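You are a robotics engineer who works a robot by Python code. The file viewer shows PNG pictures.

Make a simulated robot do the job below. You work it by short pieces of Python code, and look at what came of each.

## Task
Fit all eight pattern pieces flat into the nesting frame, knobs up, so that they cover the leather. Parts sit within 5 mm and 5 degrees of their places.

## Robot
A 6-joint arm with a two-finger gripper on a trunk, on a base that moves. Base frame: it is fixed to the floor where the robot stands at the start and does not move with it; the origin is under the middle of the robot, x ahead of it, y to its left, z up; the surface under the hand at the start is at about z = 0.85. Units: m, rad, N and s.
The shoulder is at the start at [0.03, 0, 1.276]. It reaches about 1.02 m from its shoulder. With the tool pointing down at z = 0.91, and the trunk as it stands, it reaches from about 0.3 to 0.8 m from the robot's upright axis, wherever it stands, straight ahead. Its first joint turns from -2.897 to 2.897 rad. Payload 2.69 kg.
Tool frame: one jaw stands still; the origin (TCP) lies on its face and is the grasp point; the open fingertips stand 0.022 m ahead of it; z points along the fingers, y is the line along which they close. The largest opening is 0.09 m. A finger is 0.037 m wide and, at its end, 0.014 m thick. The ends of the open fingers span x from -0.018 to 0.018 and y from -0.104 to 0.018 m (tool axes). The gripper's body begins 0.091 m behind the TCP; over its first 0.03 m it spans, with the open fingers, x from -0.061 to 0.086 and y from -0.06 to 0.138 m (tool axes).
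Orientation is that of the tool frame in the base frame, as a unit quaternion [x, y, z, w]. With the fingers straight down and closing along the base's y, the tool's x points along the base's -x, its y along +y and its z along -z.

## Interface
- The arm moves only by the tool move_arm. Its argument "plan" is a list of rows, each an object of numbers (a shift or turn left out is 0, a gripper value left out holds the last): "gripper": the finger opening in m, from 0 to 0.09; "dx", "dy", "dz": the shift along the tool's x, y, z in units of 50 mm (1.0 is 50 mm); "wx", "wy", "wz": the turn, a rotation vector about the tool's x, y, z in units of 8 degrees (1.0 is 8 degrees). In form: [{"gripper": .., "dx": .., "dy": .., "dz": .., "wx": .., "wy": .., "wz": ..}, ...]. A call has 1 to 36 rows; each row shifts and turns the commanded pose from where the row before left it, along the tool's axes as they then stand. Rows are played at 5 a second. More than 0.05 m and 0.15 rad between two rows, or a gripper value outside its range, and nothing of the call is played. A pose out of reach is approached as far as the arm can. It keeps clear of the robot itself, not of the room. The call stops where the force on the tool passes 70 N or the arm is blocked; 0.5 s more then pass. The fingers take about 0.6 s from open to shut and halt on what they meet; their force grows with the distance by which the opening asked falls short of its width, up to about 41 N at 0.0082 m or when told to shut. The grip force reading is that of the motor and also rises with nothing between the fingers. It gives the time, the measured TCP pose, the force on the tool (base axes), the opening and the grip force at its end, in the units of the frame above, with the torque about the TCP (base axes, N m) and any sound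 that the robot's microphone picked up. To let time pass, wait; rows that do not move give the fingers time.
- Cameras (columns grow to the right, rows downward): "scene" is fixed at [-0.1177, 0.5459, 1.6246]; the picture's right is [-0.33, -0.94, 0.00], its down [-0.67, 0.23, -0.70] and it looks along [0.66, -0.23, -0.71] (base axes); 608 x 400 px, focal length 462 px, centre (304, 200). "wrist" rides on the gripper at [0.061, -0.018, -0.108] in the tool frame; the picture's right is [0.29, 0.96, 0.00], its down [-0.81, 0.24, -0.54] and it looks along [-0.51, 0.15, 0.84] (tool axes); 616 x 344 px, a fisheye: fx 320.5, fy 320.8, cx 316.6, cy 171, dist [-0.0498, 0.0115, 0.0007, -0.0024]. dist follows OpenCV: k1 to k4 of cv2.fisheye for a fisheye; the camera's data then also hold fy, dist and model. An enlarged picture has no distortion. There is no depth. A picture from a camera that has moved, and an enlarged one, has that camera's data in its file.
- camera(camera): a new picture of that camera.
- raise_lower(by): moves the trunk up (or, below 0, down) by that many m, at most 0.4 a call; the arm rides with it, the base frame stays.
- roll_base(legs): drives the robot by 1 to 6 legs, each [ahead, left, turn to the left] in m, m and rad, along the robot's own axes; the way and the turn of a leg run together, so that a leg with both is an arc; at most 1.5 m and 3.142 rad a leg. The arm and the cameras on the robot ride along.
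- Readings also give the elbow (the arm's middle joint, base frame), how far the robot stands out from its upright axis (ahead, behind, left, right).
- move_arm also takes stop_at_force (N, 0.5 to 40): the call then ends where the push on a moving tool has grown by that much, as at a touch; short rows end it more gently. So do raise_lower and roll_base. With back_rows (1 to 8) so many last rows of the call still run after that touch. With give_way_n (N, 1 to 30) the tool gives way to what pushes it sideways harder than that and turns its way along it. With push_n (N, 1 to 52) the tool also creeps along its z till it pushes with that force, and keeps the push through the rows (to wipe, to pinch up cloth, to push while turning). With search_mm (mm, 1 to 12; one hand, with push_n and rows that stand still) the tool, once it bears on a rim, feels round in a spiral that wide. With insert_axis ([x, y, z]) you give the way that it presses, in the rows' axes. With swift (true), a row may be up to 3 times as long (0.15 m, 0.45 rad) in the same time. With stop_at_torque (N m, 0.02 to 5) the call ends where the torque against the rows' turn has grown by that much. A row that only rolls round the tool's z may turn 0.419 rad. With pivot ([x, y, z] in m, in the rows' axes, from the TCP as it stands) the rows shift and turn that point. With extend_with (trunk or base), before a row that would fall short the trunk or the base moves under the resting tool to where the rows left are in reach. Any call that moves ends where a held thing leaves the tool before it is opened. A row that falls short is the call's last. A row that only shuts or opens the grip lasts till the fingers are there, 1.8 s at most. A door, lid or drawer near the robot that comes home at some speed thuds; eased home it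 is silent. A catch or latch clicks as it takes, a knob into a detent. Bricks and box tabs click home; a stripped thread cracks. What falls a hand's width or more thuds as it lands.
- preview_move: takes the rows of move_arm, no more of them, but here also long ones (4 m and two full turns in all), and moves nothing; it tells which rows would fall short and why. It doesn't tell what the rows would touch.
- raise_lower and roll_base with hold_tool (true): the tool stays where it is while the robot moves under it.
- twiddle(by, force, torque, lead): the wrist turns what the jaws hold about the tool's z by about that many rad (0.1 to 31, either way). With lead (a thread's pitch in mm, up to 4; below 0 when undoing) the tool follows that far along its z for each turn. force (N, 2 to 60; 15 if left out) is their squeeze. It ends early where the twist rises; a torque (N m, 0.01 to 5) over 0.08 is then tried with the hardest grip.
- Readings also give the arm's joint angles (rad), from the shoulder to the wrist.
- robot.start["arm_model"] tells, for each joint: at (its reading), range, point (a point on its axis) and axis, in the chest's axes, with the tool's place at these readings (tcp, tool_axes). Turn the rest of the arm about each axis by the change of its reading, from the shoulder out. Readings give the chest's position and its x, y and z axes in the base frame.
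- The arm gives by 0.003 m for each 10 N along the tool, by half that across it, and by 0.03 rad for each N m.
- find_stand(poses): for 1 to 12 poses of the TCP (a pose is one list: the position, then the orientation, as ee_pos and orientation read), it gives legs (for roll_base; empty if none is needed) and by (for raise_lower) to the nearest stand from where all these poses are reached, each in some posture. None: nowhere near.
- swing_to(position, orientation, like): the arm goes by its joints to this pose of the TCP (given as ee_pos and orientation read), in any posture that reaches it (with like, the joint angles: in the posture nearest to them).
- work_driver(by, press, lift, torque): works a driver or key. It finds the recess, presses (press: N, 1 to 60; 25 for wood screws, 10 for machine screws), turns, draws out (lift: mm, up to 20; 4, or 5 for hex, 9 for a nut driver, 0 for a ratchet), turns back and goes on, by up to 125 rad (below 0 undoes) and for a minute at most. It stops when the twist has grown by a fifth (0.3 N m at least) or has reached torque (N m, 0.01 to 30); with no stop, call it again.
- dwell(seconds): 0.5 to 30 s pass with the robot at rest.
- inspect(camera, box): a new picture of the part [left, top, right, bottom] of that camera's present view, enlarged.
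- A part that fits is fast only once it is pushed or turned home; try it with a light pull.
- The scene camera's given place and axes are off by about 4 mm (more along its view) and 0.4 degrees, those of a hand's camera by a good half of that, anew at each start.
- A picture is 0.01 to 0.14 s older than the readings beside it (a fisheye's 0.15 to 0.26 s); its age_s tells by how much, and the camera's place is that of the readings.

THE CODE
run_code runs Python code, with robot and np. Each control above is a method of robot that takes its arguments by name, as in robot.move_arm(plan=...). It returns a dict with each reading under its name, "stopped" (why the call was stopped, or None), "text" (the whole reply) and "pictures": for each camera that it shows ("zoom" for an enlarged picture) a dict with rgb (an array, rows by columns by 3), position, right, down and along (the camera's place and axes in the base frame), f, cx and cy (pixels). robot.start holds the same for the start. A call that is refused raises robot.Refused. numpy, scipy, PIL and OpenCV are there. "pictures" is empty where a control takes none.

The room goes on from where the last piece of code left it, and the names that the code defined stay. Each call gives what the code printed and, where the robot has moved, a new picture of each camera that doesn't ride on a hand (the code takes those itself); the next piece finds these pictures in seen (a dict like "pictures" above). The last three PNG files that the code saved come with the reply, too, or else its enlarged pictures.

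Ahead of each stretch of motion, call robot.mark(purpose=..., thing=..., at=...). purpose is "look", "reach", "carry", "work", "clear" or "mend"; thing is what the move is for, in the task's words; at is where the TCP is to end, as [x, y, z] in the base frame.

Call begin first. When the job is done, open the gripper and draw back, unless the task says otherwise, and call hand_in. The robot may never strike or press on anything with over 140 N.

Request:
begin()

```text
The code runs in /workdir/runs/start0.
t: 0.0
ee_pos: [0.4788, -0.1042, 1.1012]
orientation: [0.0, 1.0, 0.0, -0.001]
ft_force: [0.0, -0.2, -0.1]
wrist_torque: [0.0, -0.02, 0.02]
finger_gap: 0.0902
gripper_force: 0.0
joint angles: [0.227, 0.442, 0.0, 2.089, 0.0, 0.609, -0.229]
elbow: [0.2321, -0.0458, 1.6261]
trunk travel left (down, up): [-0.344, 0.196]
robot x, y, heading: [0.001, 0.0015, -0.005]
stands out: [0.553, 0.27, 0.27, 0.27]
chest position: [0.0033, -0.0009, 1.2748]
chest axes: [[1.0, 0.0, -0.0027], [0.0, 1.0, 0.0006], [0.0027, -0.0006, 1.0]]
at 0 s; pictures: scene
```

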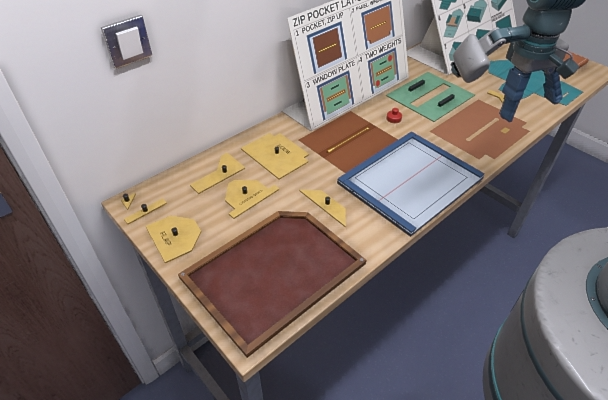

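```python
import numpy as np, cv2
from PIL import Image
print(robot.start.keys())
for k,v in robot.start.items():
    if k!='pictures': print(k,v)
p=robot.start['pictures']['scene']
print({k:v for k,v in p.items() if k!='rgb'})
r=robot.inspect(camera='scene',box=[100,120,380,370])
print(r['text'])
z=r['pictures']['zoom']
print({k:v for k,v in z.items() if k!='rgb'}, z['rgb'].shape)
Image.fromarray(z['rgb']).save('z0.png')
w=robot.camera(camera='wrist')
wp=w['pictures']['wrist']
print({k:v for k,v in wp.items() if k!='rgb'})
Image.fromarray(wp['rgb']).save('w0.png')
```

```text
dict_keys(['stopped', 'text', 't', 'ee_pos', 'orientation', 'ft_force', 'wrist_torque', 'finger_gap', 'gripper_force', 'joint angles', 'elbow', 'trunk travel left (down, up)', 'robot x, y, heading', 'stands out', 'chest position', 'chest axes', 'pictures', 'arm_model'])
stopped None
text t: 0.0
ee_pos: [0.4788, -0.1042, 1.1012]
orientation: [0.0, 1.0, 0.0, -0.001]
ft_force: [0.0, -0.2, -0.1]
wrist_torque: [0.0, -0.02, 0.02]
finger_gap: 0.0902
gripper_force: 0.0
joint angles: [0.227, 0.442, 0.0, 2.089, 0.0, 0.609, -0.229]
elbow: [0.2321, -0.0458, 1.6261]
trunk travel left (down, up): [-0.344, 0.196]
robot x, y, heading: [0.001, 0.0015, -0.005]
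stands out: [0.553, 0.27, 0.27, 0.27]
chest position: [0.0033, -0.0009, 1.2748]
chest axes: [[1.0, 0.0, -0.0027], [0.0, 1.0, 0.0006], [0.0027, -0.0006, 1.0]]
t 0.0
ee_pos [0.4788, -0.1042, 1.1012]
orientation [0.0, 1.0, 0.0, -0.001]
ft_force [0.0, -0.2, -0.1]
wrist_torque [0.0, -0.02, 0.02]
finger_gap 0.0902
gripper_force 0.0
joint angles [0.227, 0.442, 0.0, 2.089, 0.0, 0.609, -0.229]
elbow [0.2321, -0.0458, 1.6261]
trunk travel left (down, up) [-0.344, 0.196]
robot x, y, heading [0.001, 0.0015, -0.005]
stands out [0.553, 0.27, 0.27, 0.27]
chest position [0.0033, -0.0009, 1.2748]
chest axes [[1.0, 0.0, -0.0027], [0.0, 1.0, 0.0006], [0.0027, -0.0006, 1.0]]
arm_model {'at': [0.22724, 0.44192, 0.0, 2.08864, 0.0007, 0.60947, -0.22794], 'range': [[-2.86234, 2.86234], [-1.46608, 2.05949], [0.0, 0.0], [0.03491, 2.56563], [-2.86234, 2.86234], [-2.00713, 2.00713], [-3.00197, 3.00197]], 'point': [[0.027, 0.0006, -0.1724], [0.0265, 0.0007, 0.0007], [0.0769, -0.011, 0.1109], [0.2294, -0.0462, 0.3511], [0.3281, -0.0691, 0.2759], [0.471, -0.1021, 0.0678], [0.4713, -0.1022, -0.0022]], 'axis': [[0.0027, -0.0006, -1.0], [0.2254, 0.9743, 0.0001], [0.0, 0.0, 0.0], [0.2254, 0.9743, 0.0001], [0.5612, -0.1298, -0.8174], [0.2259, 0.9742, 0.0004], [0.0043, -0.0006, -1.0]], 'slides': [False, False, False, False, False, False, False], 'tcp': [0.472, -0.1022, -0.1702], 'tool_axes': [[-1.0, -0.0001, -0.0043], [-0.0001, 1.0, -0.0006], [0.0043, -0.0006, -1.0]]}
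{'position': array([-0.1177,  0.5459,  1.6246]), 'right': array([-0.3284, -0.9445,  0.    ]), 'down': array([-0.6711,  0.2333, -0.7036]), 'along': array([ 0.6646, -0.2311, -0.7106]), 'f': 461.7, 'cx': 304.0, 'cy': 200.0, 'age_s': 0.105}
1.60 times; it has an f, cx and cy of its own
{'position': array([-0.1177,  0.5459,  1.6246]), 'right': array([-0.3284, -0.9445,  0.    ]), 'down': array([-0.6711,  0.2333, -0.7036]), 'along': array([ 0.6646, -0.2311, -0.7106]), 'f': 738.7, 'cx': 406.4, 'cy': 128.0, 'age_s': 0.105} (400, 608, 3)
{'position': array([ 0.4174, -0.1222,  1.2102]), 'right': array([-0.2885,  0.9575,  0.0013]), 'down': array([0.809 , 0.243 , 0.5353]), 'along': array([ 0.5123,  0.1555, -0.8447]), 'f': 320.5, 'cx': 316.6, 'cy': 171.0, 'fy': 320.8, 'dist': array([-0.0498,  0.0115,  0.0007, -0.0024]), 'model': 'fisheye', 'age_s': 0.204}
at 0 s; pictures: z0.png, w0.png
```

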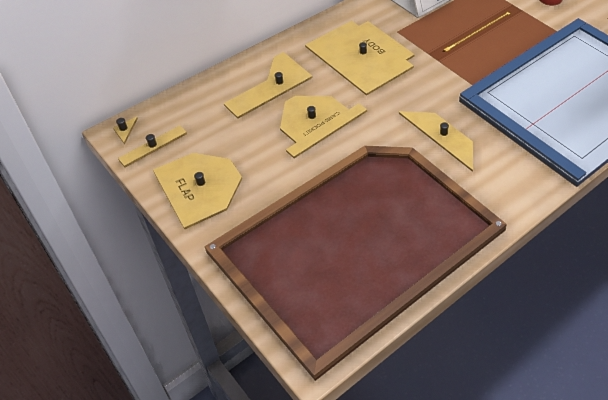

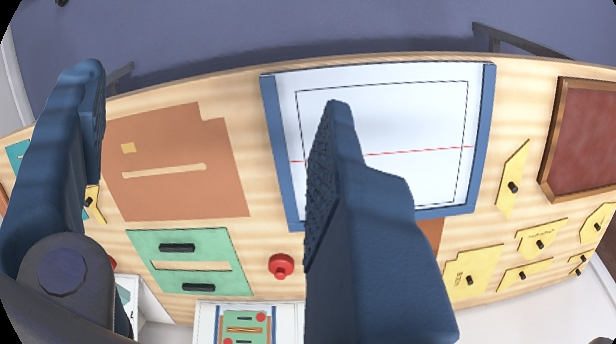

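```python
def zoom(box,name=None,cam='scene'):
    r=robot.inspect(camera=cam,box=box)
    z=r['pictures']['zoom']
    if name: Image.fromarray(z['rgb']).save(name)
    return z
Z={}
Z['far']=zoom([440,50,592,150],'a.png')
Z['l']=zoom([110,160,262,260],'b.png')
Z['m']=zoom([210,125,362,225],'c.png')
```

```text
at 0 s; pictures: a.png, b.png, c.png
```

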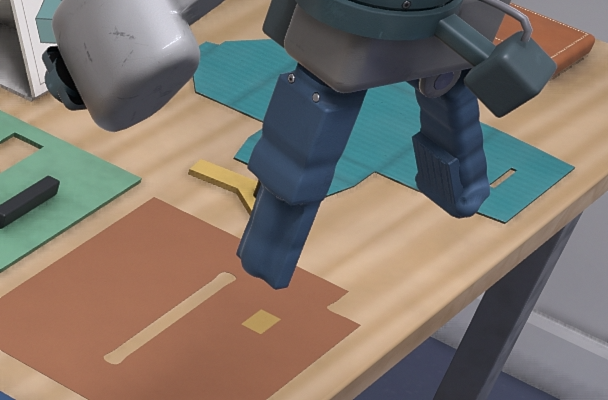

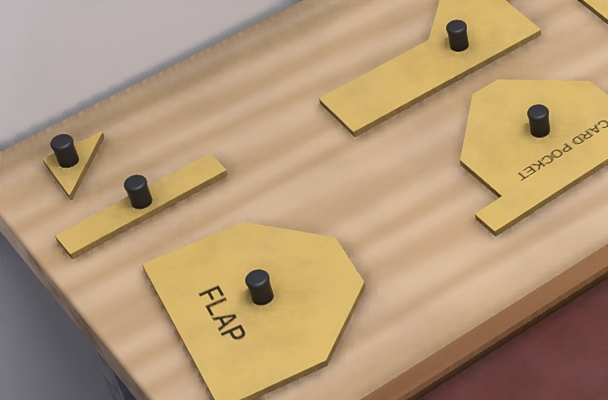

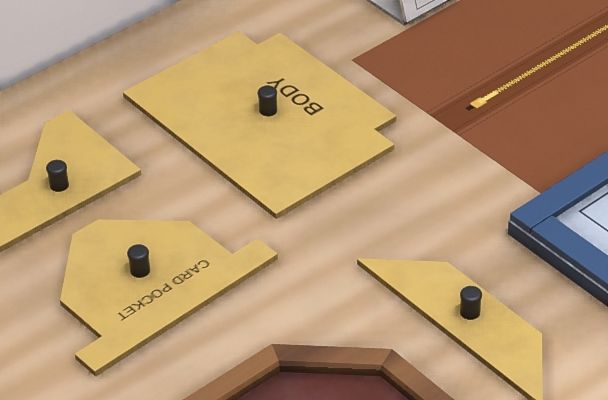

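```python
def proj(c,P):
    P=np.asarray(P,float)
    d=P-c['position']
    x=d@c['right'];y=d@c['down'];z=d@c['along']
    if c.get('model')=='fisheye':
        r=np.hypot(x,y);th=np.arctan2(r,z);k=c['dist']
        td=th*(1+k[0]*th**2+k[1]*th**4+k[2]*th**6+k[3]*th**8)
        s=td/np.maximum(r,1e-12)
        return np.stack([c['f']*x*s+c['cx'],c['fy']*y*s+c['cy']],-1)
    return np.stack([c['f']*x/z+c['cx'],c.get('fy',c['f'])*y/z+c['cy']],-1)
def ray(c,uv):
    uv=np.asarray(uv,float)
    a=(uv[...,0]-c['cx'])/c['f'];b=(uv[...,1]-c['cy'])/c.get('fy',c['f'])
    if c.get('model')=='fisheye':
        td=np.hypot(a,b);th=td.copy();k=c['dist']
        for _ in range(20):
            th=td/(1+k[0]*th**2+k[1]*th**4+k[2]*th**6+k[3]*th**8)
        s=np.sin(th)/np.maximum(td,1e-12)
        v=np.stack([a*s,b*s,np.cos(th)],-1)
    else:
        v=np.stack([a,b,np.ones_like(a)],-1)
    M=np.stack([c['right'],c['down'],c['along']])
    return v@np.linalg.inv(M).T
def back(c,uv,z):
    d=ray(c,uv);t=(z-c['position'][2])/d[...,2]
    return c['position']+d*t[...,None]
tiles=[]
for top in range(120,380,50):
    for left in range(100,390,80):
        tiles.append(zoom([left,top,left+101.33,min(top+66.67,400)]))
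print(tiles[0]['f'],tiles[0]['cx'],tiles[0]['cy'],tiles[0]['rgb'].shape)
def ortho(cams,x0,x1,y0,y1,z,res=0.0005):
    # image: right = -y, down = -x (as seen by the robot)
    ys=np.arange(y1,y0,-res);xs=np.arange(x1,x0,-res)
    Y,X=np.meshgrid(ys,xs)
    P=np.stack([X,Y,np.full_like(X,z)],-1)
    acc=np.zeros(X.shape+(3,));W=np.zeros(X.shape)
    for c in cams:
        uv=proj(c,P).astype(np.float32)
        h,w=c['rgb'].shape[:2]
        im=cv2.remap(c['rgb'],uv[...,0]-0.5,uv[...,1]-0.5,cv2.INTER_LINEAR)
        wt=np.clip(np.minimum(np.minimum(uv[...,0],w-uv[...,0]),np.minimum(uv[...,1],h-uv[...,1]))-2,0,30)
        wt*=((P-c['position'])@c['along']>0.01)
        acc+=im*wt[...,None];W+=wt
    return (acc/np.maximum(W,1e-6)[...,None]).astype(np.uint8)
print(back(p,[[103,203],[243,378],[350,130],[495,95]],0.85))
O=ortho(tiles,0.28,0.88,0.15,0.80,0.854)
Image.fromarray(O).save('o.png')
```

```text
2768.6 1223.6 479.8 (400, 608, 3)
[[ 0.752327    0.7426628   0.85      ]
 [ 0.23670887  0.5330337   0.85      ]
 [ 0.8234211   0.08335773  0.85      ]
 [ 0.84110613 -0.40379225  0.85      ]]
at 0 s; pictures: o.png
```

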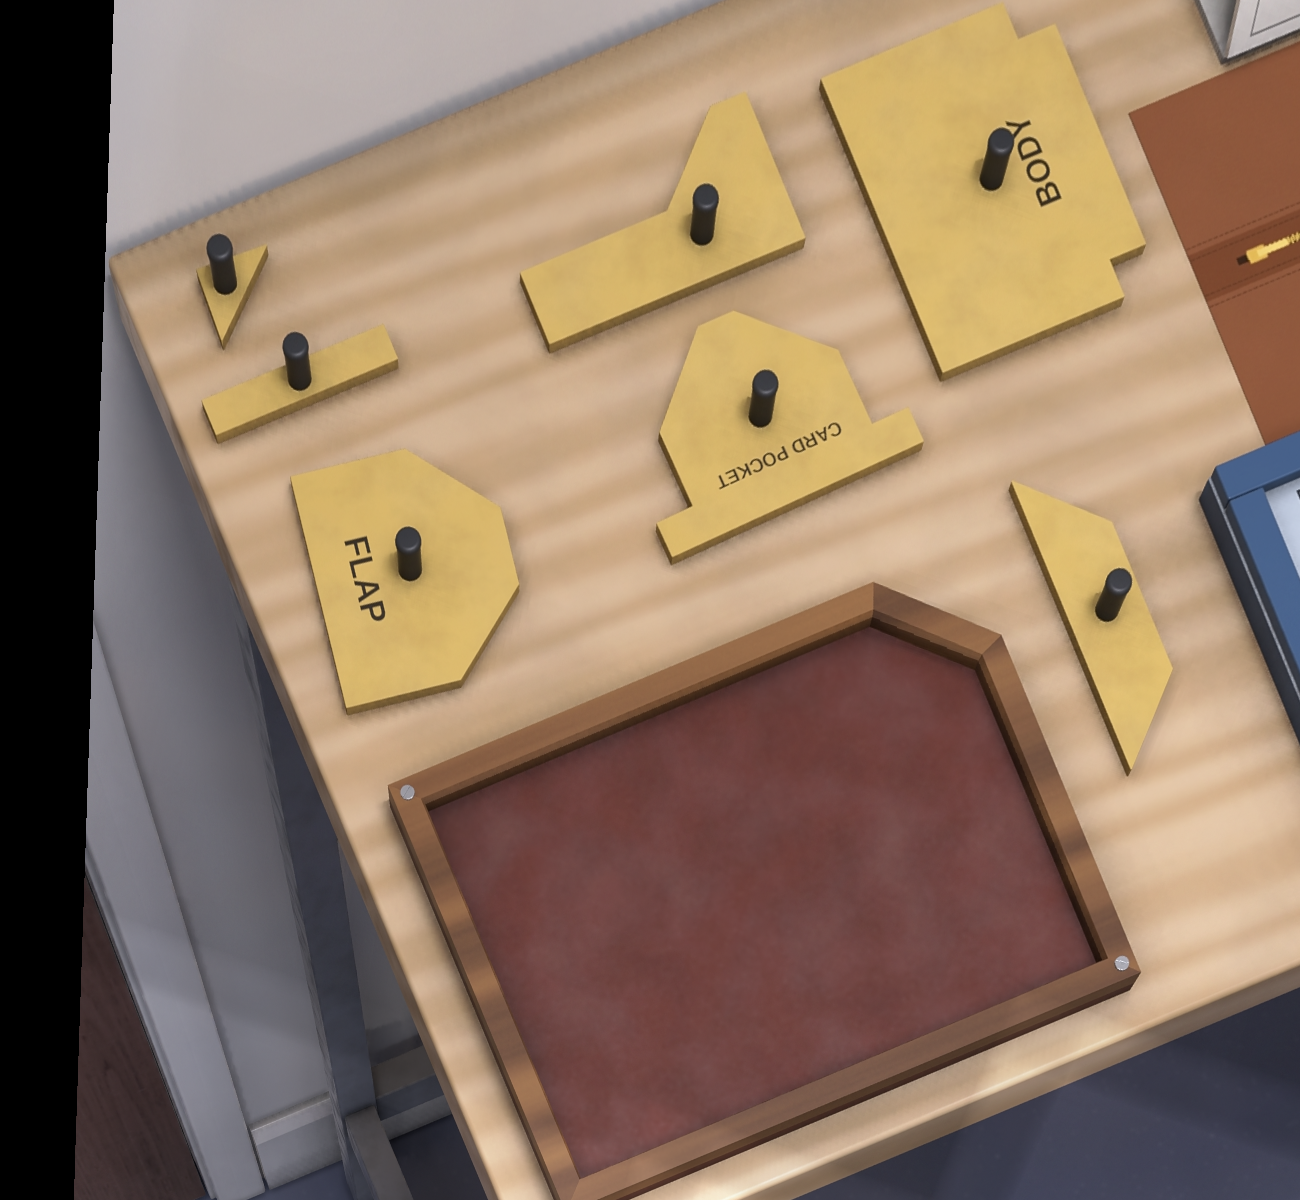

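```python
Z['w8']=zoom([50,170,153,240],'a.png','wrist')
Z['wf']=zoom([440,60,616,310],'b.png','wrist')
t2=[]
for top in range(40,260,50):
    for left in range(280,530,80):
        t2.append(zoom([left,top,min(608,left+101.33),top+66.67]))
O2=ortho(tiles+t2,0.2,1.35,-0.9,0.80,0.854,res=0.00125)
Image.fromarray(O2).save('c.png')
```

```text
at 0 s; pictures: a.png, b.png, c.png
```

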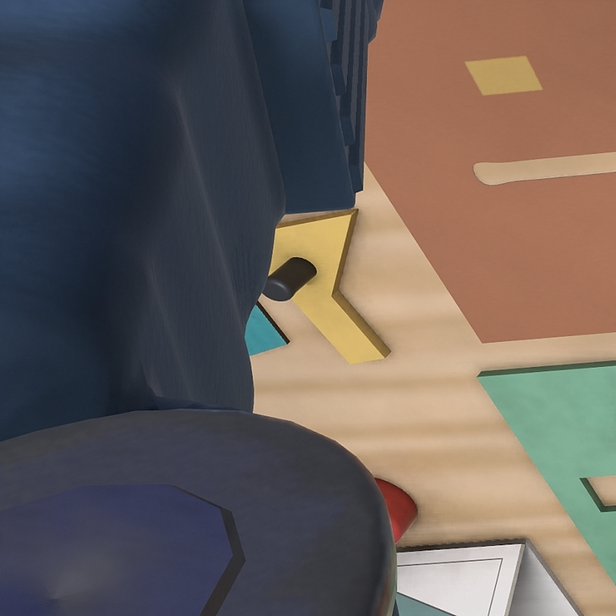

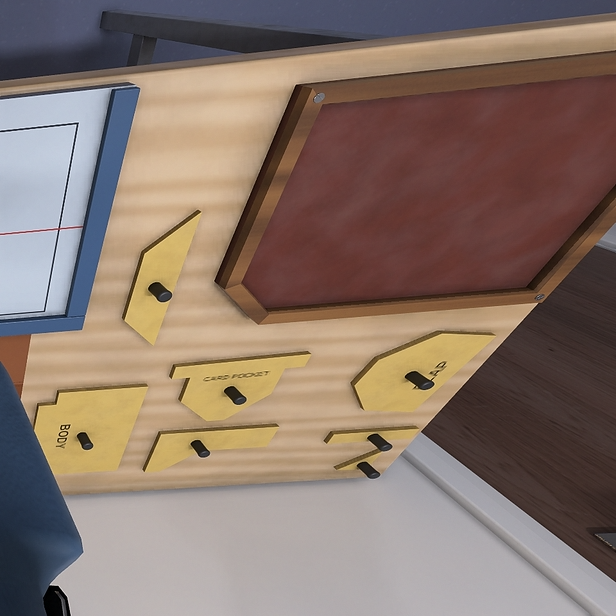

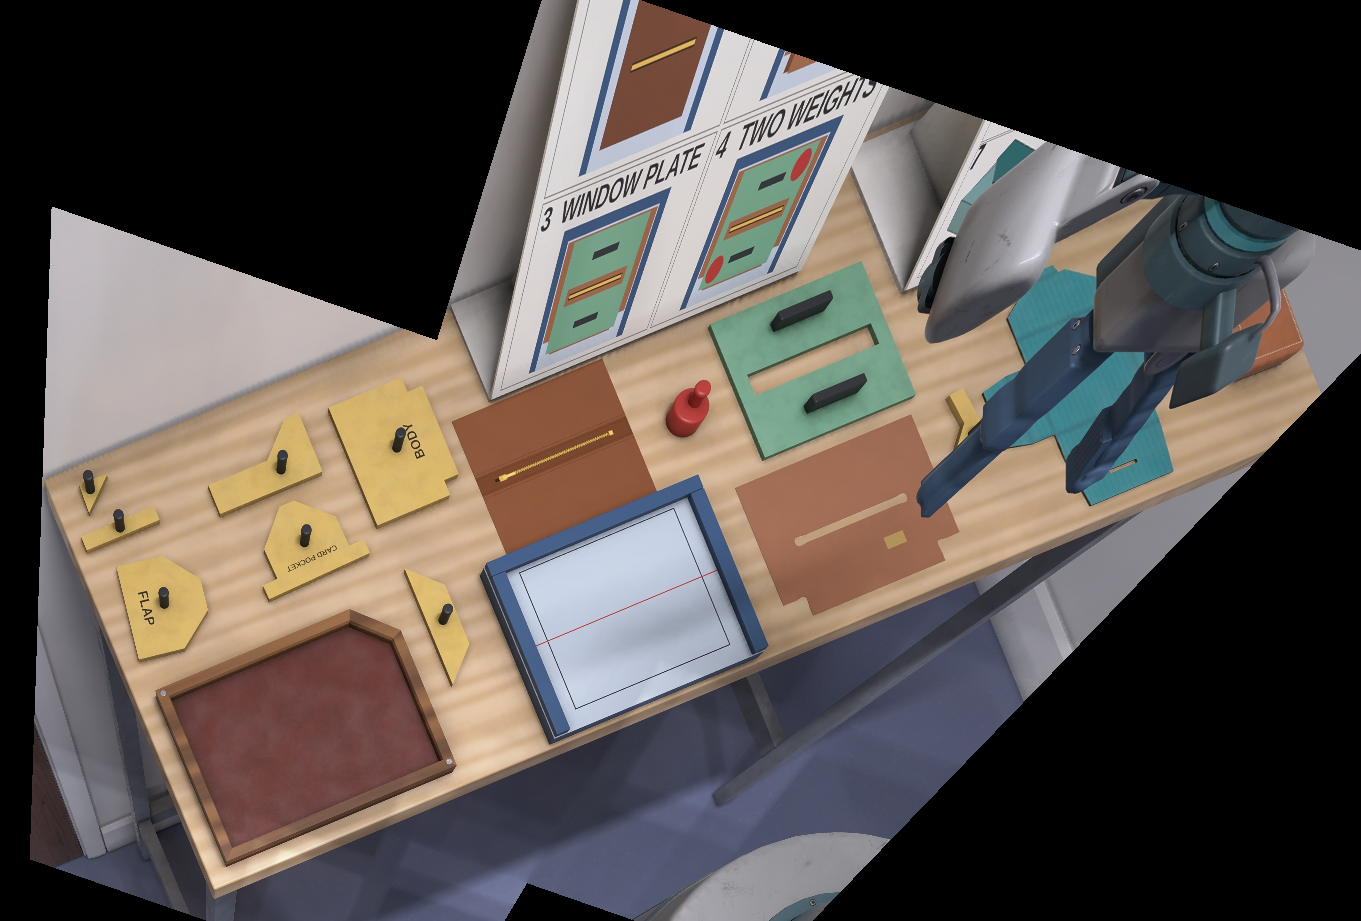

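```python
TH=np.radians(22.3)
U=np.array([np.sin(TH),-np.cos(TH),0]);V=np.array([np.cos(TH),np.sin(TH),0])
def uv2w(u,v,z): return np.asarray(u)[...,None]*U+np.asarray(v)[...,None]*V+np.asarray(z)[...,None]*np.array([0,0,1.])
def w2uv(P): P=np.asarray(P); return np.stack([P@U,P@V,P[...,2]],-1)
def orthoT(cams,u0,u1,v0,v1,z,res=0.0005):
    us=np.arange(u0,u1,res);vs=np.arange(v1,v0,-res)
    A,B=np.meshgrid(us,vs)
    P=uv2w(A,B,np.full_like(A,z))
    acc=np.zeros(A.shape+(3,));W=np.zeros(A.shape)
    for c in cams:
        uv=proj(c,P).astype(np.float32)
        h,w=c['rgb'].shape[:2]
        wt=np.clip(np.minimum(np.minimum(uv[...,0],w-uv[...,0]),np.minimum(uv[...,1],h-uv[...,1]))-2,0,30)
        wt*=((P-c['position'])@c['along']>0.01)
        if wt.max()<=0: continue
        im=cv2.remap(c['rgb'],uv[...,0]-0.5,uv[...,1]-0.5,cv2.INTER_CUBIC)
        acc+=im*wt[...,None];W+=wt
    return np.clip(acc/np.maximum(W,1e-6)[...,None],0,255).astype(np.uint8)
OT=orthoT(tiles,-0.42,0.13,0.40,1.0,0.854)
Image.fromarray(OT).save('a.png')
zb=zoom([400,200,608,400],'b.png')
print({k:v for k,v in Z['w8'].items() if k!='rgb'})
A=orthoT([Z['w8']],0.6,0.8,0.48,0.7,0.854,0.0004);B=orthoT(t2,0.6,0.8,0.48,0.7,0.854,0.0004)
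Image.fromarray(np.hstack([A,B])).save('c.png')
```

```text
{'position': array([ 0.4174, -0.1222,  1.2102]), 'right': array([-0.2885,  0.9575,  0.0013]), 'down': array([0.809 , 0.243 , 0.5353]), 'along': array([ 0.5123,  0.1555, -0.8447]), 'f': 989.8, 'cx': 1178.3, 'cy': 157.7, 'age_s': 0.204}
at 0 s; pictures: a.png, b.png, c.png
```

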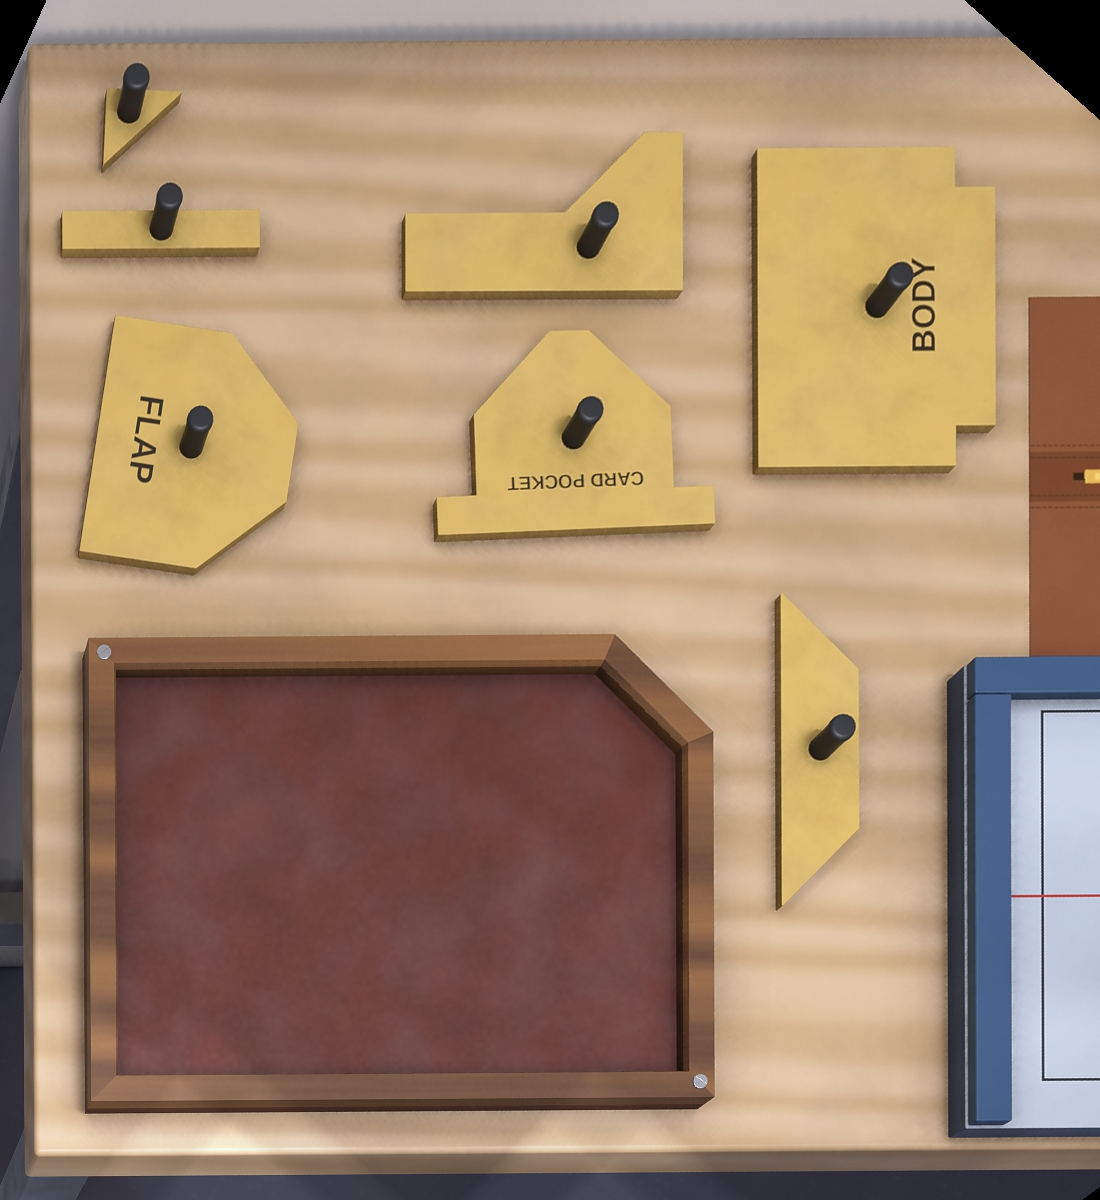

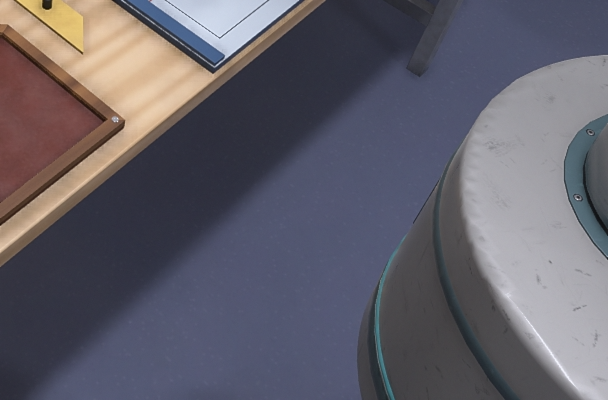

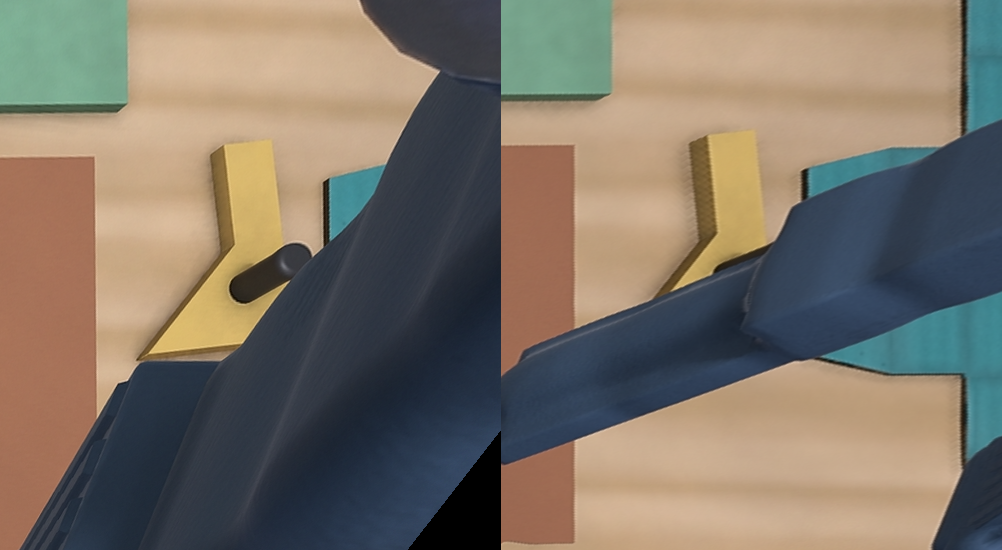

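```python
SH={'body':[(0,0),(5,0),(5,1),(6,1),(6,7),(5,7),(5,8),(0,8)],
'flap':[(0,0),(3,0),(5,2),(5,4),(3,6),(0,6)],
'card':[(0,0),(7,0),(7,1),(6,1),(6,3),(4,5),(3,5),(1,3),(1,1),(0,1)],
'ell':[(0,0),(7,0),(7,4),(6,4),(4,2),(0,2)],
'trap':[(0,0),(2,2),(2,6),(0,8)],
'strip':[(0,0),(5,0),(5,1),(0,1)],
'tri':[(0,0),(2,2),(0,2)],
'far':[(0,0),(3,0),(3,4),(2,4),(2,2)]}
FR=[(0,0),(14,0),(14,8),(12,10),(0,10)]
offs=[(0.5,0.2),(0.8,0.5),(0.5,0.8),(0.2,0.5)]
def cells(poly):
    c=np.array(poly,np.float32);s=set()
    for i in range(int(c[:,0].min()),int(c[:,0].max())):
        for j in range(int(c[:,1].min()),int(c[:,1].max())):
            for k,(a,b) in enumerate(offs):
                if cv2.pointPolygonTest(c,(i+a,j+b),False)>0: s.add((i,j,k))
    return s
F=cells(FR);idx={c:n for n,c in enumerate(sorted(F))}
def R2(a): return np.array([[np.cos(a),-np.sin(a)],[np.sin(a),np.cos(a)]])
pl={}
for n,poly in SH.items():
    for r_ in range(2 if n=='strip' else 4):
        q=np.rint(np.array(poly)@R2(r_*np.pi/2).T).astype(int)
        cs=cells(q)
        for i in range(-10,24):
            for j in range(-10,20):
                s=[(a+i,b+j,k) for a,b,k in cs]
                if all(c in F for c in s):
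                    m=sum(1<<idx[c] for c in s)
                    pl.setdefault(min(idx[c] for c in s),[]).append((n,r_,i,j,m))
sols=[]
def go(m,used):
    if len(used)==8: sols.append(dict(used));return
    f=(~m&(m+1)).bit_length()-1
    for n,r_,i,j,mm in pl.get(f,[]):
        if n not in used and not m&mm:
            used[n]=(r_,i,j);go(m|mm,used);del used[n]
go(0,{})
print(len(sols))
ims=[]
for s in sols:
    print(s)
    im=np.full((340,460,3),255,np.uint8)
    for n,(r_,i,j) in s.items():
        q=np.array(SH[n])@R2(r_*np.pi/2).T+[i,j]
        pts=np.rint(np.c_[20+q[:,0]*30,320-q[:,1]*30]).astype(np.int32)
        cv2.fillPoly(im,[pts],(230,200,100));cv2.polylines(im,[pts],True,(0,0,0),2)
        M=cv2.moments(pts);cv2.putText(im,f"{n}{r_}",(int(M['m10']/M['m00'])-20,int(M['m01']/M['m00'])),0,0.5,(200,0,0),1)
    ims.append(im)
Image.fromarray(np.vstack(ims[:6])).save('a.png')
```

```text
1
{'strip': (1, 1, 0), 'body': (3, 0, 10), 'ell': (2, 8, 4), 'trap': (1, 10, 0), 'card': (2, 14, 5), 'flap': (1, 14, 5), 'tri': (0, 8, 8), 'far': (0, 11, 0)}
at 0 s; pictures: a.png
```

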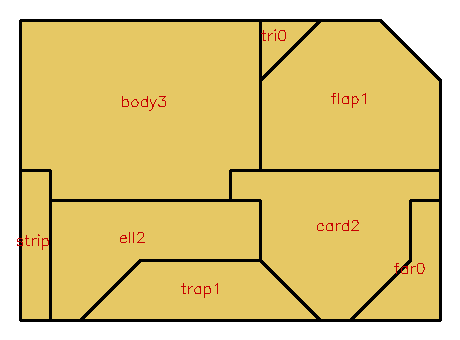

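```python
SOL=sols[0]
Z['sk']=zoom([110,300,262,400],'a.png')
Z['gr']=zoom([420,0,608,130],'b.png')
Z['wg']=zoom([0,40,480,344],'c.png','wrist')
```

```text
at 0 s; pictures: a.png, b.png, c.png
```

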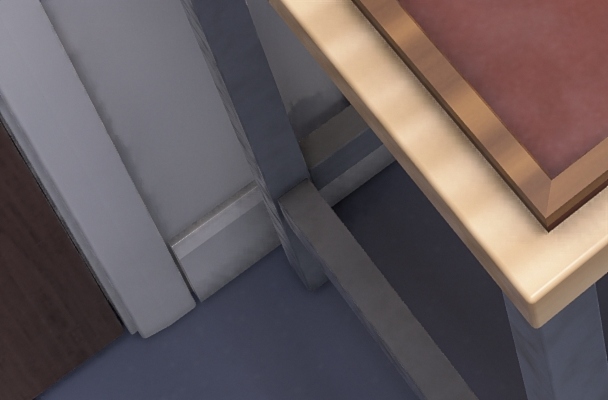

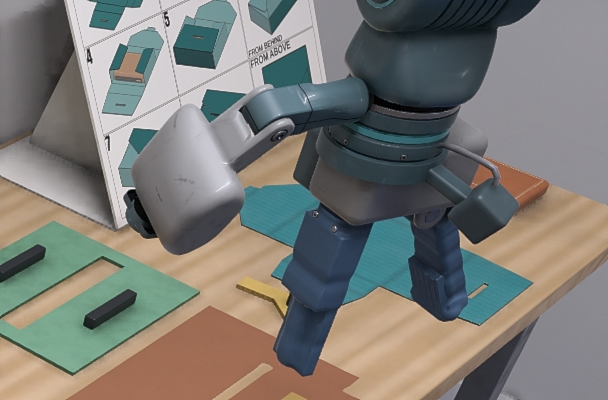

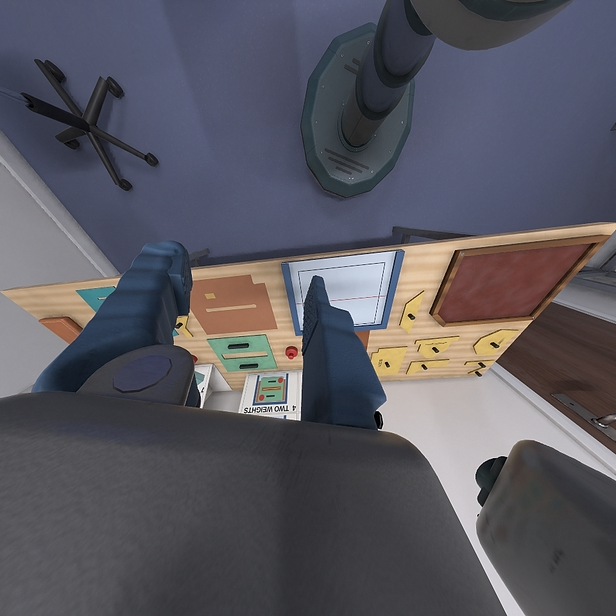

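```python
np.set_printoptions(precision=4,suppress=True,linewidth=150)
print('skirting',w2uv(back(Z['sk'],[[200,301],[280,245],[335,203],[395,160]],0)))
print('door',w2uv(back(Z['sk'],[[40,398],[125,332],[145,338],[195,307]],0)))
print('leg',w2uv(back(Z['sk'],[[310,290]],0)))
# trunk silhouette: distance of rays to the upright axis
for px in [(361,385),(359,350),(375,290),(400,240),(450,165),(480,105),(520,70),(590,55)]:
    d=ray(zb,px);o=zb['position']
    t=-(o[:2]@d[:2])/(d[:2]@d[:2]);P=o+t*d
    print(px,np.hypot(*P[:2]).round(3),P[2].round(3))
print('plate',back(Z['wg'],[[345,197],[302,130],[413,110],[370,25]],0.1))
def tri(obs):
    A=np.zeros((3,3));b=np.zeros(3)
    for c,px in obs:
        d=ray(c,px);d/=np.linalg.norm(d);M=np.eye(3)-np.outer(d,d);A+=M;b+=M@c['position']
    P=np.linalg.solve(A,b)
    return P,[np.linalg.norm(np.cross(P-c['position'],ray(c,px)/np.linalg.norm(ray(c,px)))) for c,px in obs]
def otpx(px): return proj(p,uv2w(-0.42+px[0]*0.0005,1-px[1]*0.0005,0.854))
for a,b in [((700,1081),(319,98)),((104,652),(540,297)),((781,903),(201,212)),((757,466),(148,387)),((437,533),(311,354))]:
    P,e=tri([(p,otpx(a)),(Z['wf'],b)]);print(w2uv(P),np.array(e))
Z['f1']=zoom([280,80,400,200],'a.png','wrist')
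Z['f2']=zoom([480,60,581,127],'b.png')
Z['fc']=zoom([275,195,376,262],'c.png')
```

```text
skirting [[-0.4606  0.9817  0.    ]
 [-0.3792  0.9801  0.    ]
 [-0.3193  0.982   0.    ]
 [-0.2531  0.9816  0.    ]]
door [[-0.6074  0.9966  0.    ]
 [-0.5246  1.0007  0.    ]
 [-0.5139  0.984   0.    ]
 [-0.4667  0.9798  0.    ]]
leg [[-0.3811  0.925   0.    ]]
(361, 385) 0.143 0.665
(359, 350) 0.162 0.728
(375, 290) 0.177 0.84
(400, 240) 0.18 0.926
(450, 165) 0.177 1.038
(480, 105) 0.18 1.11
(520, 70) 0.17 1.152
(590, 55) 0.141 1.183
plate [[ 0.2526  0.0685  0.1   ]
 [ 0.0656 -0.2578  0.1   ]
 [-0.1537  0.2445  0.1   ]
 [-0.2878 -0.0686  0.1   ]]
[-0.0777  0.4502  0.8655] [0.0035 0.0035]
[-0.372   0.66    0.8684] [0.0026 0.0026]
[-0.031   0.5443  0.8546] [0.0033 0.0033]
[-0.0433  0.7639  0.8555] [0.0014 0.0014]
[-0.2037  0.7283  0.8568] [0.0022 0.0022]
at 0 s; pictures: a.png, b.png, c.png
```

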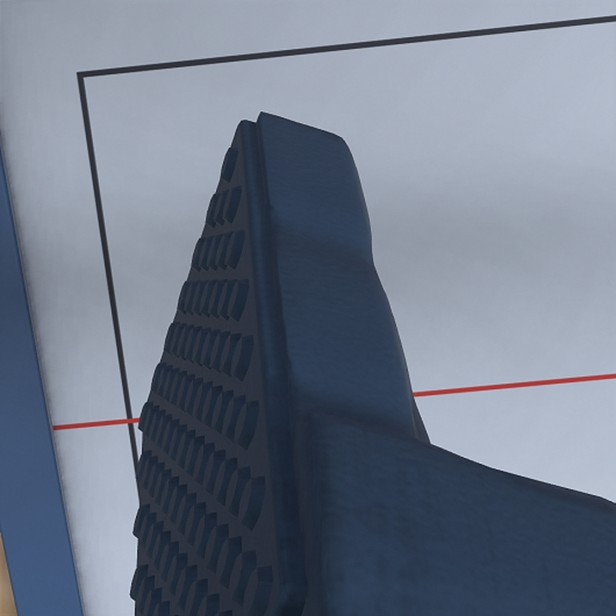

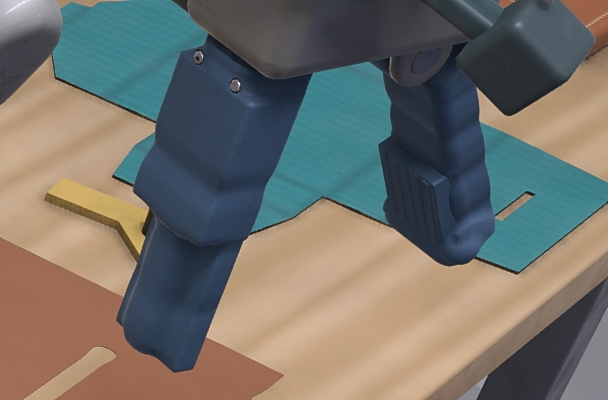

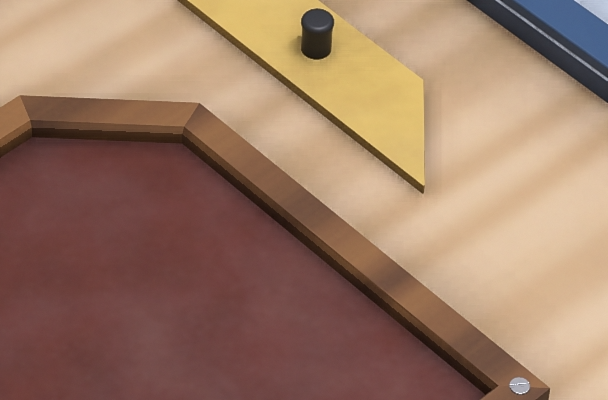

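```python
from scipy.optimize import least_squares
from scipy.spatial.transform import Rotation as Rot
from scipy.ndimage import map_coordinates
G=0.02
def centroid(poly):
    M=cv2.moments(np.array(poly,np.float32));return np.array([M['m10'],M['m01']])/M['m00']
CEN={n:centroid(s)*G for n,s in SH.items()}
def inset(poly,d):
    P=np.array(poly,float);n=len(P);out=[]
    for i in range(n):
        a,b,c=P[i-1],P[i],P[(i+1)%n]
        e1=(b-a)/np.linalg.norm(b-a);e2=(c-b)/np.linalg.norm(c-b)
        n1=np.array([-e1[1],e1[0]]);n2=np.array([-e2[1],e2[0]])
        out.append(b+d*(n1+n2)/(1+n1@n2))
    return np.array(out)
def local(n,d=0.0005): return inset(np.array(SH[n])*G,d)-CEN[n]
def poly3(loc,pose,z):
    q=loc@R2(pose[2]).T+np.array(pose[:2]);return uv2w(q[:,0],q[:,1],np.full(len(q),z))
def rigid(A,B):
    A=np.array(A,float);B=np.array(B,float);a=A-A.mean(0);b=B-B.mean(0)
    th=np.arctan2((a[:,0]*b[:,1]-a[:,1]*b[:,0]).sum(),(a*b).sum())
    t=B.mean(0)-R2(th)@A.mean(0);return np.array([t[0],t[1],th])
PX={'body':[(757,466),(956,465),(956,426),(996,425),(995,187),(955,187),(955,147),(757,149)],
'flap':[(80,550),(196,567),(287,501),(298,424),(233,334),(115,316)],
'card':[(438,533),(716,523),(715,486),(674,487),(671,406),(589,330),(550,331),(474,414),(476,495),(437,497)],
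'ell':[(405,291),(683,290),(683,132),(645,132),(565,212),(405,214)],
'trap':[(781,904),(859,827),(859,669),(781,594)],
'strip':[(62,249),(260,247),(260,210),(63,211)],
'tri':[(103,165),(182,92),(107,89)]}
POSE={n:rigid(local(n),[(-0.42+a*0.0005,1-b*0.0005) for a,b in px]) for n,px in PX.items()}
POSE['far']=rigid(local('far')[[0,2,3,4]],[(0.6+a*0.0004,0.7-b*0.0004) for a,b in [(148,353),(272,140),(224,145),(233,245)]])
def sample(c,P):
    uv=proj(c,P)
    return np.stack([map_coordinates(c['rgb'][...,k].astype(np.float32),[uv[...,1]-0.5,uv[...,0]-0.5],order=1,mode='nearest') for k in range(3)],-1)
def isyellow(col):
    r,g,b=col[...,0],col[...,1],col[...,2]
    return (r>70)&(g>0.74*r)&(g<0.97*r)&(b<0.72*g)
def edges(cams,P3,rng=0.0015,step=0.002,end=0.003,test=isyellow,which=None,minc=14,up=np.array([0,0,1.])):
    """returns list of (cam index, edge index, pixel) ; P3 is CCW seen from above"""
    out=[];n=len(P3)
    for e in range(n):
        if which is not None and e not in which: continue
        a,b=P3[e],P3[(e+1)%n];L=np.linalg.norm(b-a);t=(b-a)/L;nr=np.cross(t,up)
        pts=a+np.linspace(end,L-end,max(2,int((L-2*end)/step)))[:,None]*t
        mg=[]
        for c in cams:
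            uv=proj(c,pts);h,w=c['rgb'].shape[:2]
            m=np.minimum(np.minimum(uv[:,0],w-uv[:,0]),np.minimum(uv[:,1],h-uv[:,1]));m[(pts-c['position'])@c['along']<0.01]=-1;mg.append(m)
        mg=np.array(mg);best=mg.argmax(0)
        for ci in set(best):
            sel=(best==ci)&(mg[ci]>8)
            if not sel.any(): continue
            c=cams[ci];q=pts[sel]
            tt=proj(c,q[len(q)//2]+t*0.001)-proj(c,q[len(q)//2]);nn=proj(c,q[len(q)//2]+nr*0.001)-proj(c,q[len(q)//2])
            mpp=0.001/abs((tt[0]*nn[1]-tt[1]*nn[0])/np.linalg.norm(tt))
            ds=mpp/4;K=int(rng/ds)+12;s=np.arange(-K,K+1)*ds
            S=q[:,None,None,:]+s[None,:,None,None]*nr+np.linspace(-step/2,step/2,5)[None,None,:,None]*t
            prof=sample(c,S).mean(2)
            for qi,pr in zip(q,prof):
                g=np.linalg.norm(pr[4:]-pr[:-4],axis=1);g=np.r_[0,0,g,0,0]
                cand=[k for k in range(12,len(s)-12) if g[k]>=g[k-1] and g[k]>g[k+1] and np.linalg.norm(pr[k+8]-pr[k-8])>minc and g[k]>0.3*g[12:-12].max() and g[k]>=g[k-4:k+5].max() and test(pr[k-9])]
                if not cand: continue
                k=cand[0]
                ci_,co=pr[k-8],pr[k+8];d=co-ci_;f=(pr[k-8:k+9]-ci_)@d/(d@d)
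                j=np.argmax(f>0.5);x=s[k-8+j-1]+ds*(0.5-f[j-1])/(f[j]-f[j-1])
                out.append((ci,e,proj(c,qi+x*nr)))
    return out
def camrays(cams,ed):
    # unit-depth rays in camera axes
    return np.array([[(px[0]-cams[ci]['cx'])/cams[ci]['f'],(px[1]-cams[ci]['cy'])/cams[ci]['f'],1] for ci,e,px in ed]),np.array([e for ci,e,px in ed])
def camR(c):
    M=np.stack([c['right'],c['down'],c['along']],1);a,_,b=np.linalg.svd(M);return a@b
def edist(q,loc,e):
    a=loc[e];b=loc[(e+1)%len(loc)];t=(b-a)/np.linalg.norm(b-a,axis=1)[:,None]
    return (q[:,0]-a[:,0])*t[:,1]-(q[:,1]-a[:,1])*t[:,0]   # outward positive
def onplane(Rc,pc,rays,z):
    d=rays@Rc.T;return pc+d*((z-pc[2])/d[:,2])[:,None]
def pres(Rc,pc,ob,loc,pose,z):
    q=(w2uv(onplane(Rc,pc,ob[0],z))[:,:2]-pose[:2])@R2(pose[2]);return edist(q,loc,ob[1])
N7=list(PX)
OB0={n:camrays(tiles,edges(tiles,poly3(local(n),POSE[n],0.854))) for n in N7}
RS0=camR(p);PS0=p['position'].copy()
def f(x,det=False):
    Rc=Rot.from_rotvec([x[0],x[1],0]).as_matrix()@RS0
    r=[pres(Rc,PS0,OB0[n],local(n,x[3]),x[4+3*i:7+3*i],x[2]) for i,n in enumerate(N7)]
    return r if det else np.concatenate(r)*1000
x0=np.r_[0,0,0.854,0.0005,np.concatenate([POSE[n] for n in N7])]
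s=least_squares(f,x0,loss='soft_l1',f_scale=0.1,x_scale=0.001)
print(np.degrees(s.x[:2]),s.x[2],s.x[3]*1000,np.std(s.fun))
for i,(n,r) in enumerate(zip(N7,f(s.x,True))):
    print(n,s.x[4+3*i:6+3*i],np.degrees(s.x[6+3*i]).round(2),[ (round(np.median(r[OB0[n][1]==e])*1000,2),int((OB0[n][1]==e).sum())) for e in range(len(SH[n]))])
S1=s.x.copy()
```

```text
[-0.0367  0.3369] 0.8469628184455057 0.5349096535604163 0.08485151818953147
body [0.0159 0.8441] 0.41 [(np.float64(-0.0), 46), (np.float64(0.03), 6), (np.float64(0.05), 7), (np.float64(0.01), 56), (np.float64(-0.1), 6), (np.float64(-0.05), 7), (np.float64(0.02), 46), (np.float64(0.01), 76)]
flap [-0.3288  0.7752] -8.63 [(np.float64(-0.01), 26), (np.float64(-0.03), 25), (np.float64(-0.05), 16), (np.float64(-0.07), 25), (np.float64(-0.05), 26), (np.float64(-0.04), 56)]
card [-0.1334  0.773 ] 2.33 [(np.float64(0.0), 66), (np.float64(0.04), 6), (np.float64(-0.12), 6), (np.float64(-0.06), 17), (np.float64(0.01), 25), (np.float64(0.27), 6), (np.float64(0.05), 25), (np.float64(-0.12), 17), (np.float64(-0.09), 7), (np.float64(0.01), 6)]
ell [-0.1377  0.88  ] 0.13 [(np.float64(-0.01), 66), (np.float64(-0.02), 36), (np.float64(0.12), 6), (np.float64(-0.19), 25), (np.float64(0.04), 36), (np.float64(0.06), 16)]
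trap [-0.0115  0.6235] 0.43 [(np.float64(0.02), 24), (np.float64(0.01), 36), (np.float64(0.02), 24), (np.float64(0.01), 75)]
strip [-0.3404  0.8834] 0.32 [(np.float64(0.03), 46), (np.float64(0.0), 6), (np.float64(0.11), 41), (np.float64(0.02), 6)]
tri [-0.3554  0.9404] -2.7 [(np.float64(0.02), 24), (np.float64(0.03), 11), (np.float64(0.02), 16)]
at 0 s; pictures: none, as the robot has not moved
```

```python
def recam(c,Rc,pc):
    d=dict(c);d['position']=np.array(pc);d['right'],d['down'],d['along']=Rc[:,0],Rc[:,1],Rc[:,2];return d
RS=Rot.from_rotvec([S1[0],S1[1],0]).as_matrix()@RS0;PS=PS0.copy();ZT=S1[2]
for i,n in enumerate(N7): POSE[n]=S1[4+3*i:7+3*i].copy()
T1=[recam(c,RS,PS) for c in tiles]
res=0.0001
cs=[(-0.385,0.635),(-0.135,0.635),(-0.385,0.432),(-0.105,0.432)]
ims=[orthoT(T1,u,u+0.04995,v+0.00005,v+0.05,ZT,res) for u,v in cs]
im=np.vstack([np.hstack(ims[:2]),np.hstack(ims[2:])])
Image.fromarray((255*(im/255.)**0.6).astype(np.uint8)).save('a.png')
ims=[]
for n in N7:
    u,v=POSE[n][:2];im=orthoT(T1,u-0.015,u+0.02495,v-0.01495,v+0.03,ZT,0.0001).copy();cv2.drawMarker(im,(150,300),(255,0,0));cv2.circle(im,(150,300),60,(255,0,0));ims.append(im)
ims.append(ims[0]*0)
Image.fromarray(np.vstack([np.hstack(ims[:4]),np.hstack(ims[4:])])).save('b.png')
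print(w2uv(PS))
```

```text
[-0.5497  0.0982  1.6246]
at 0 s; pictures: a.png, b.png
```

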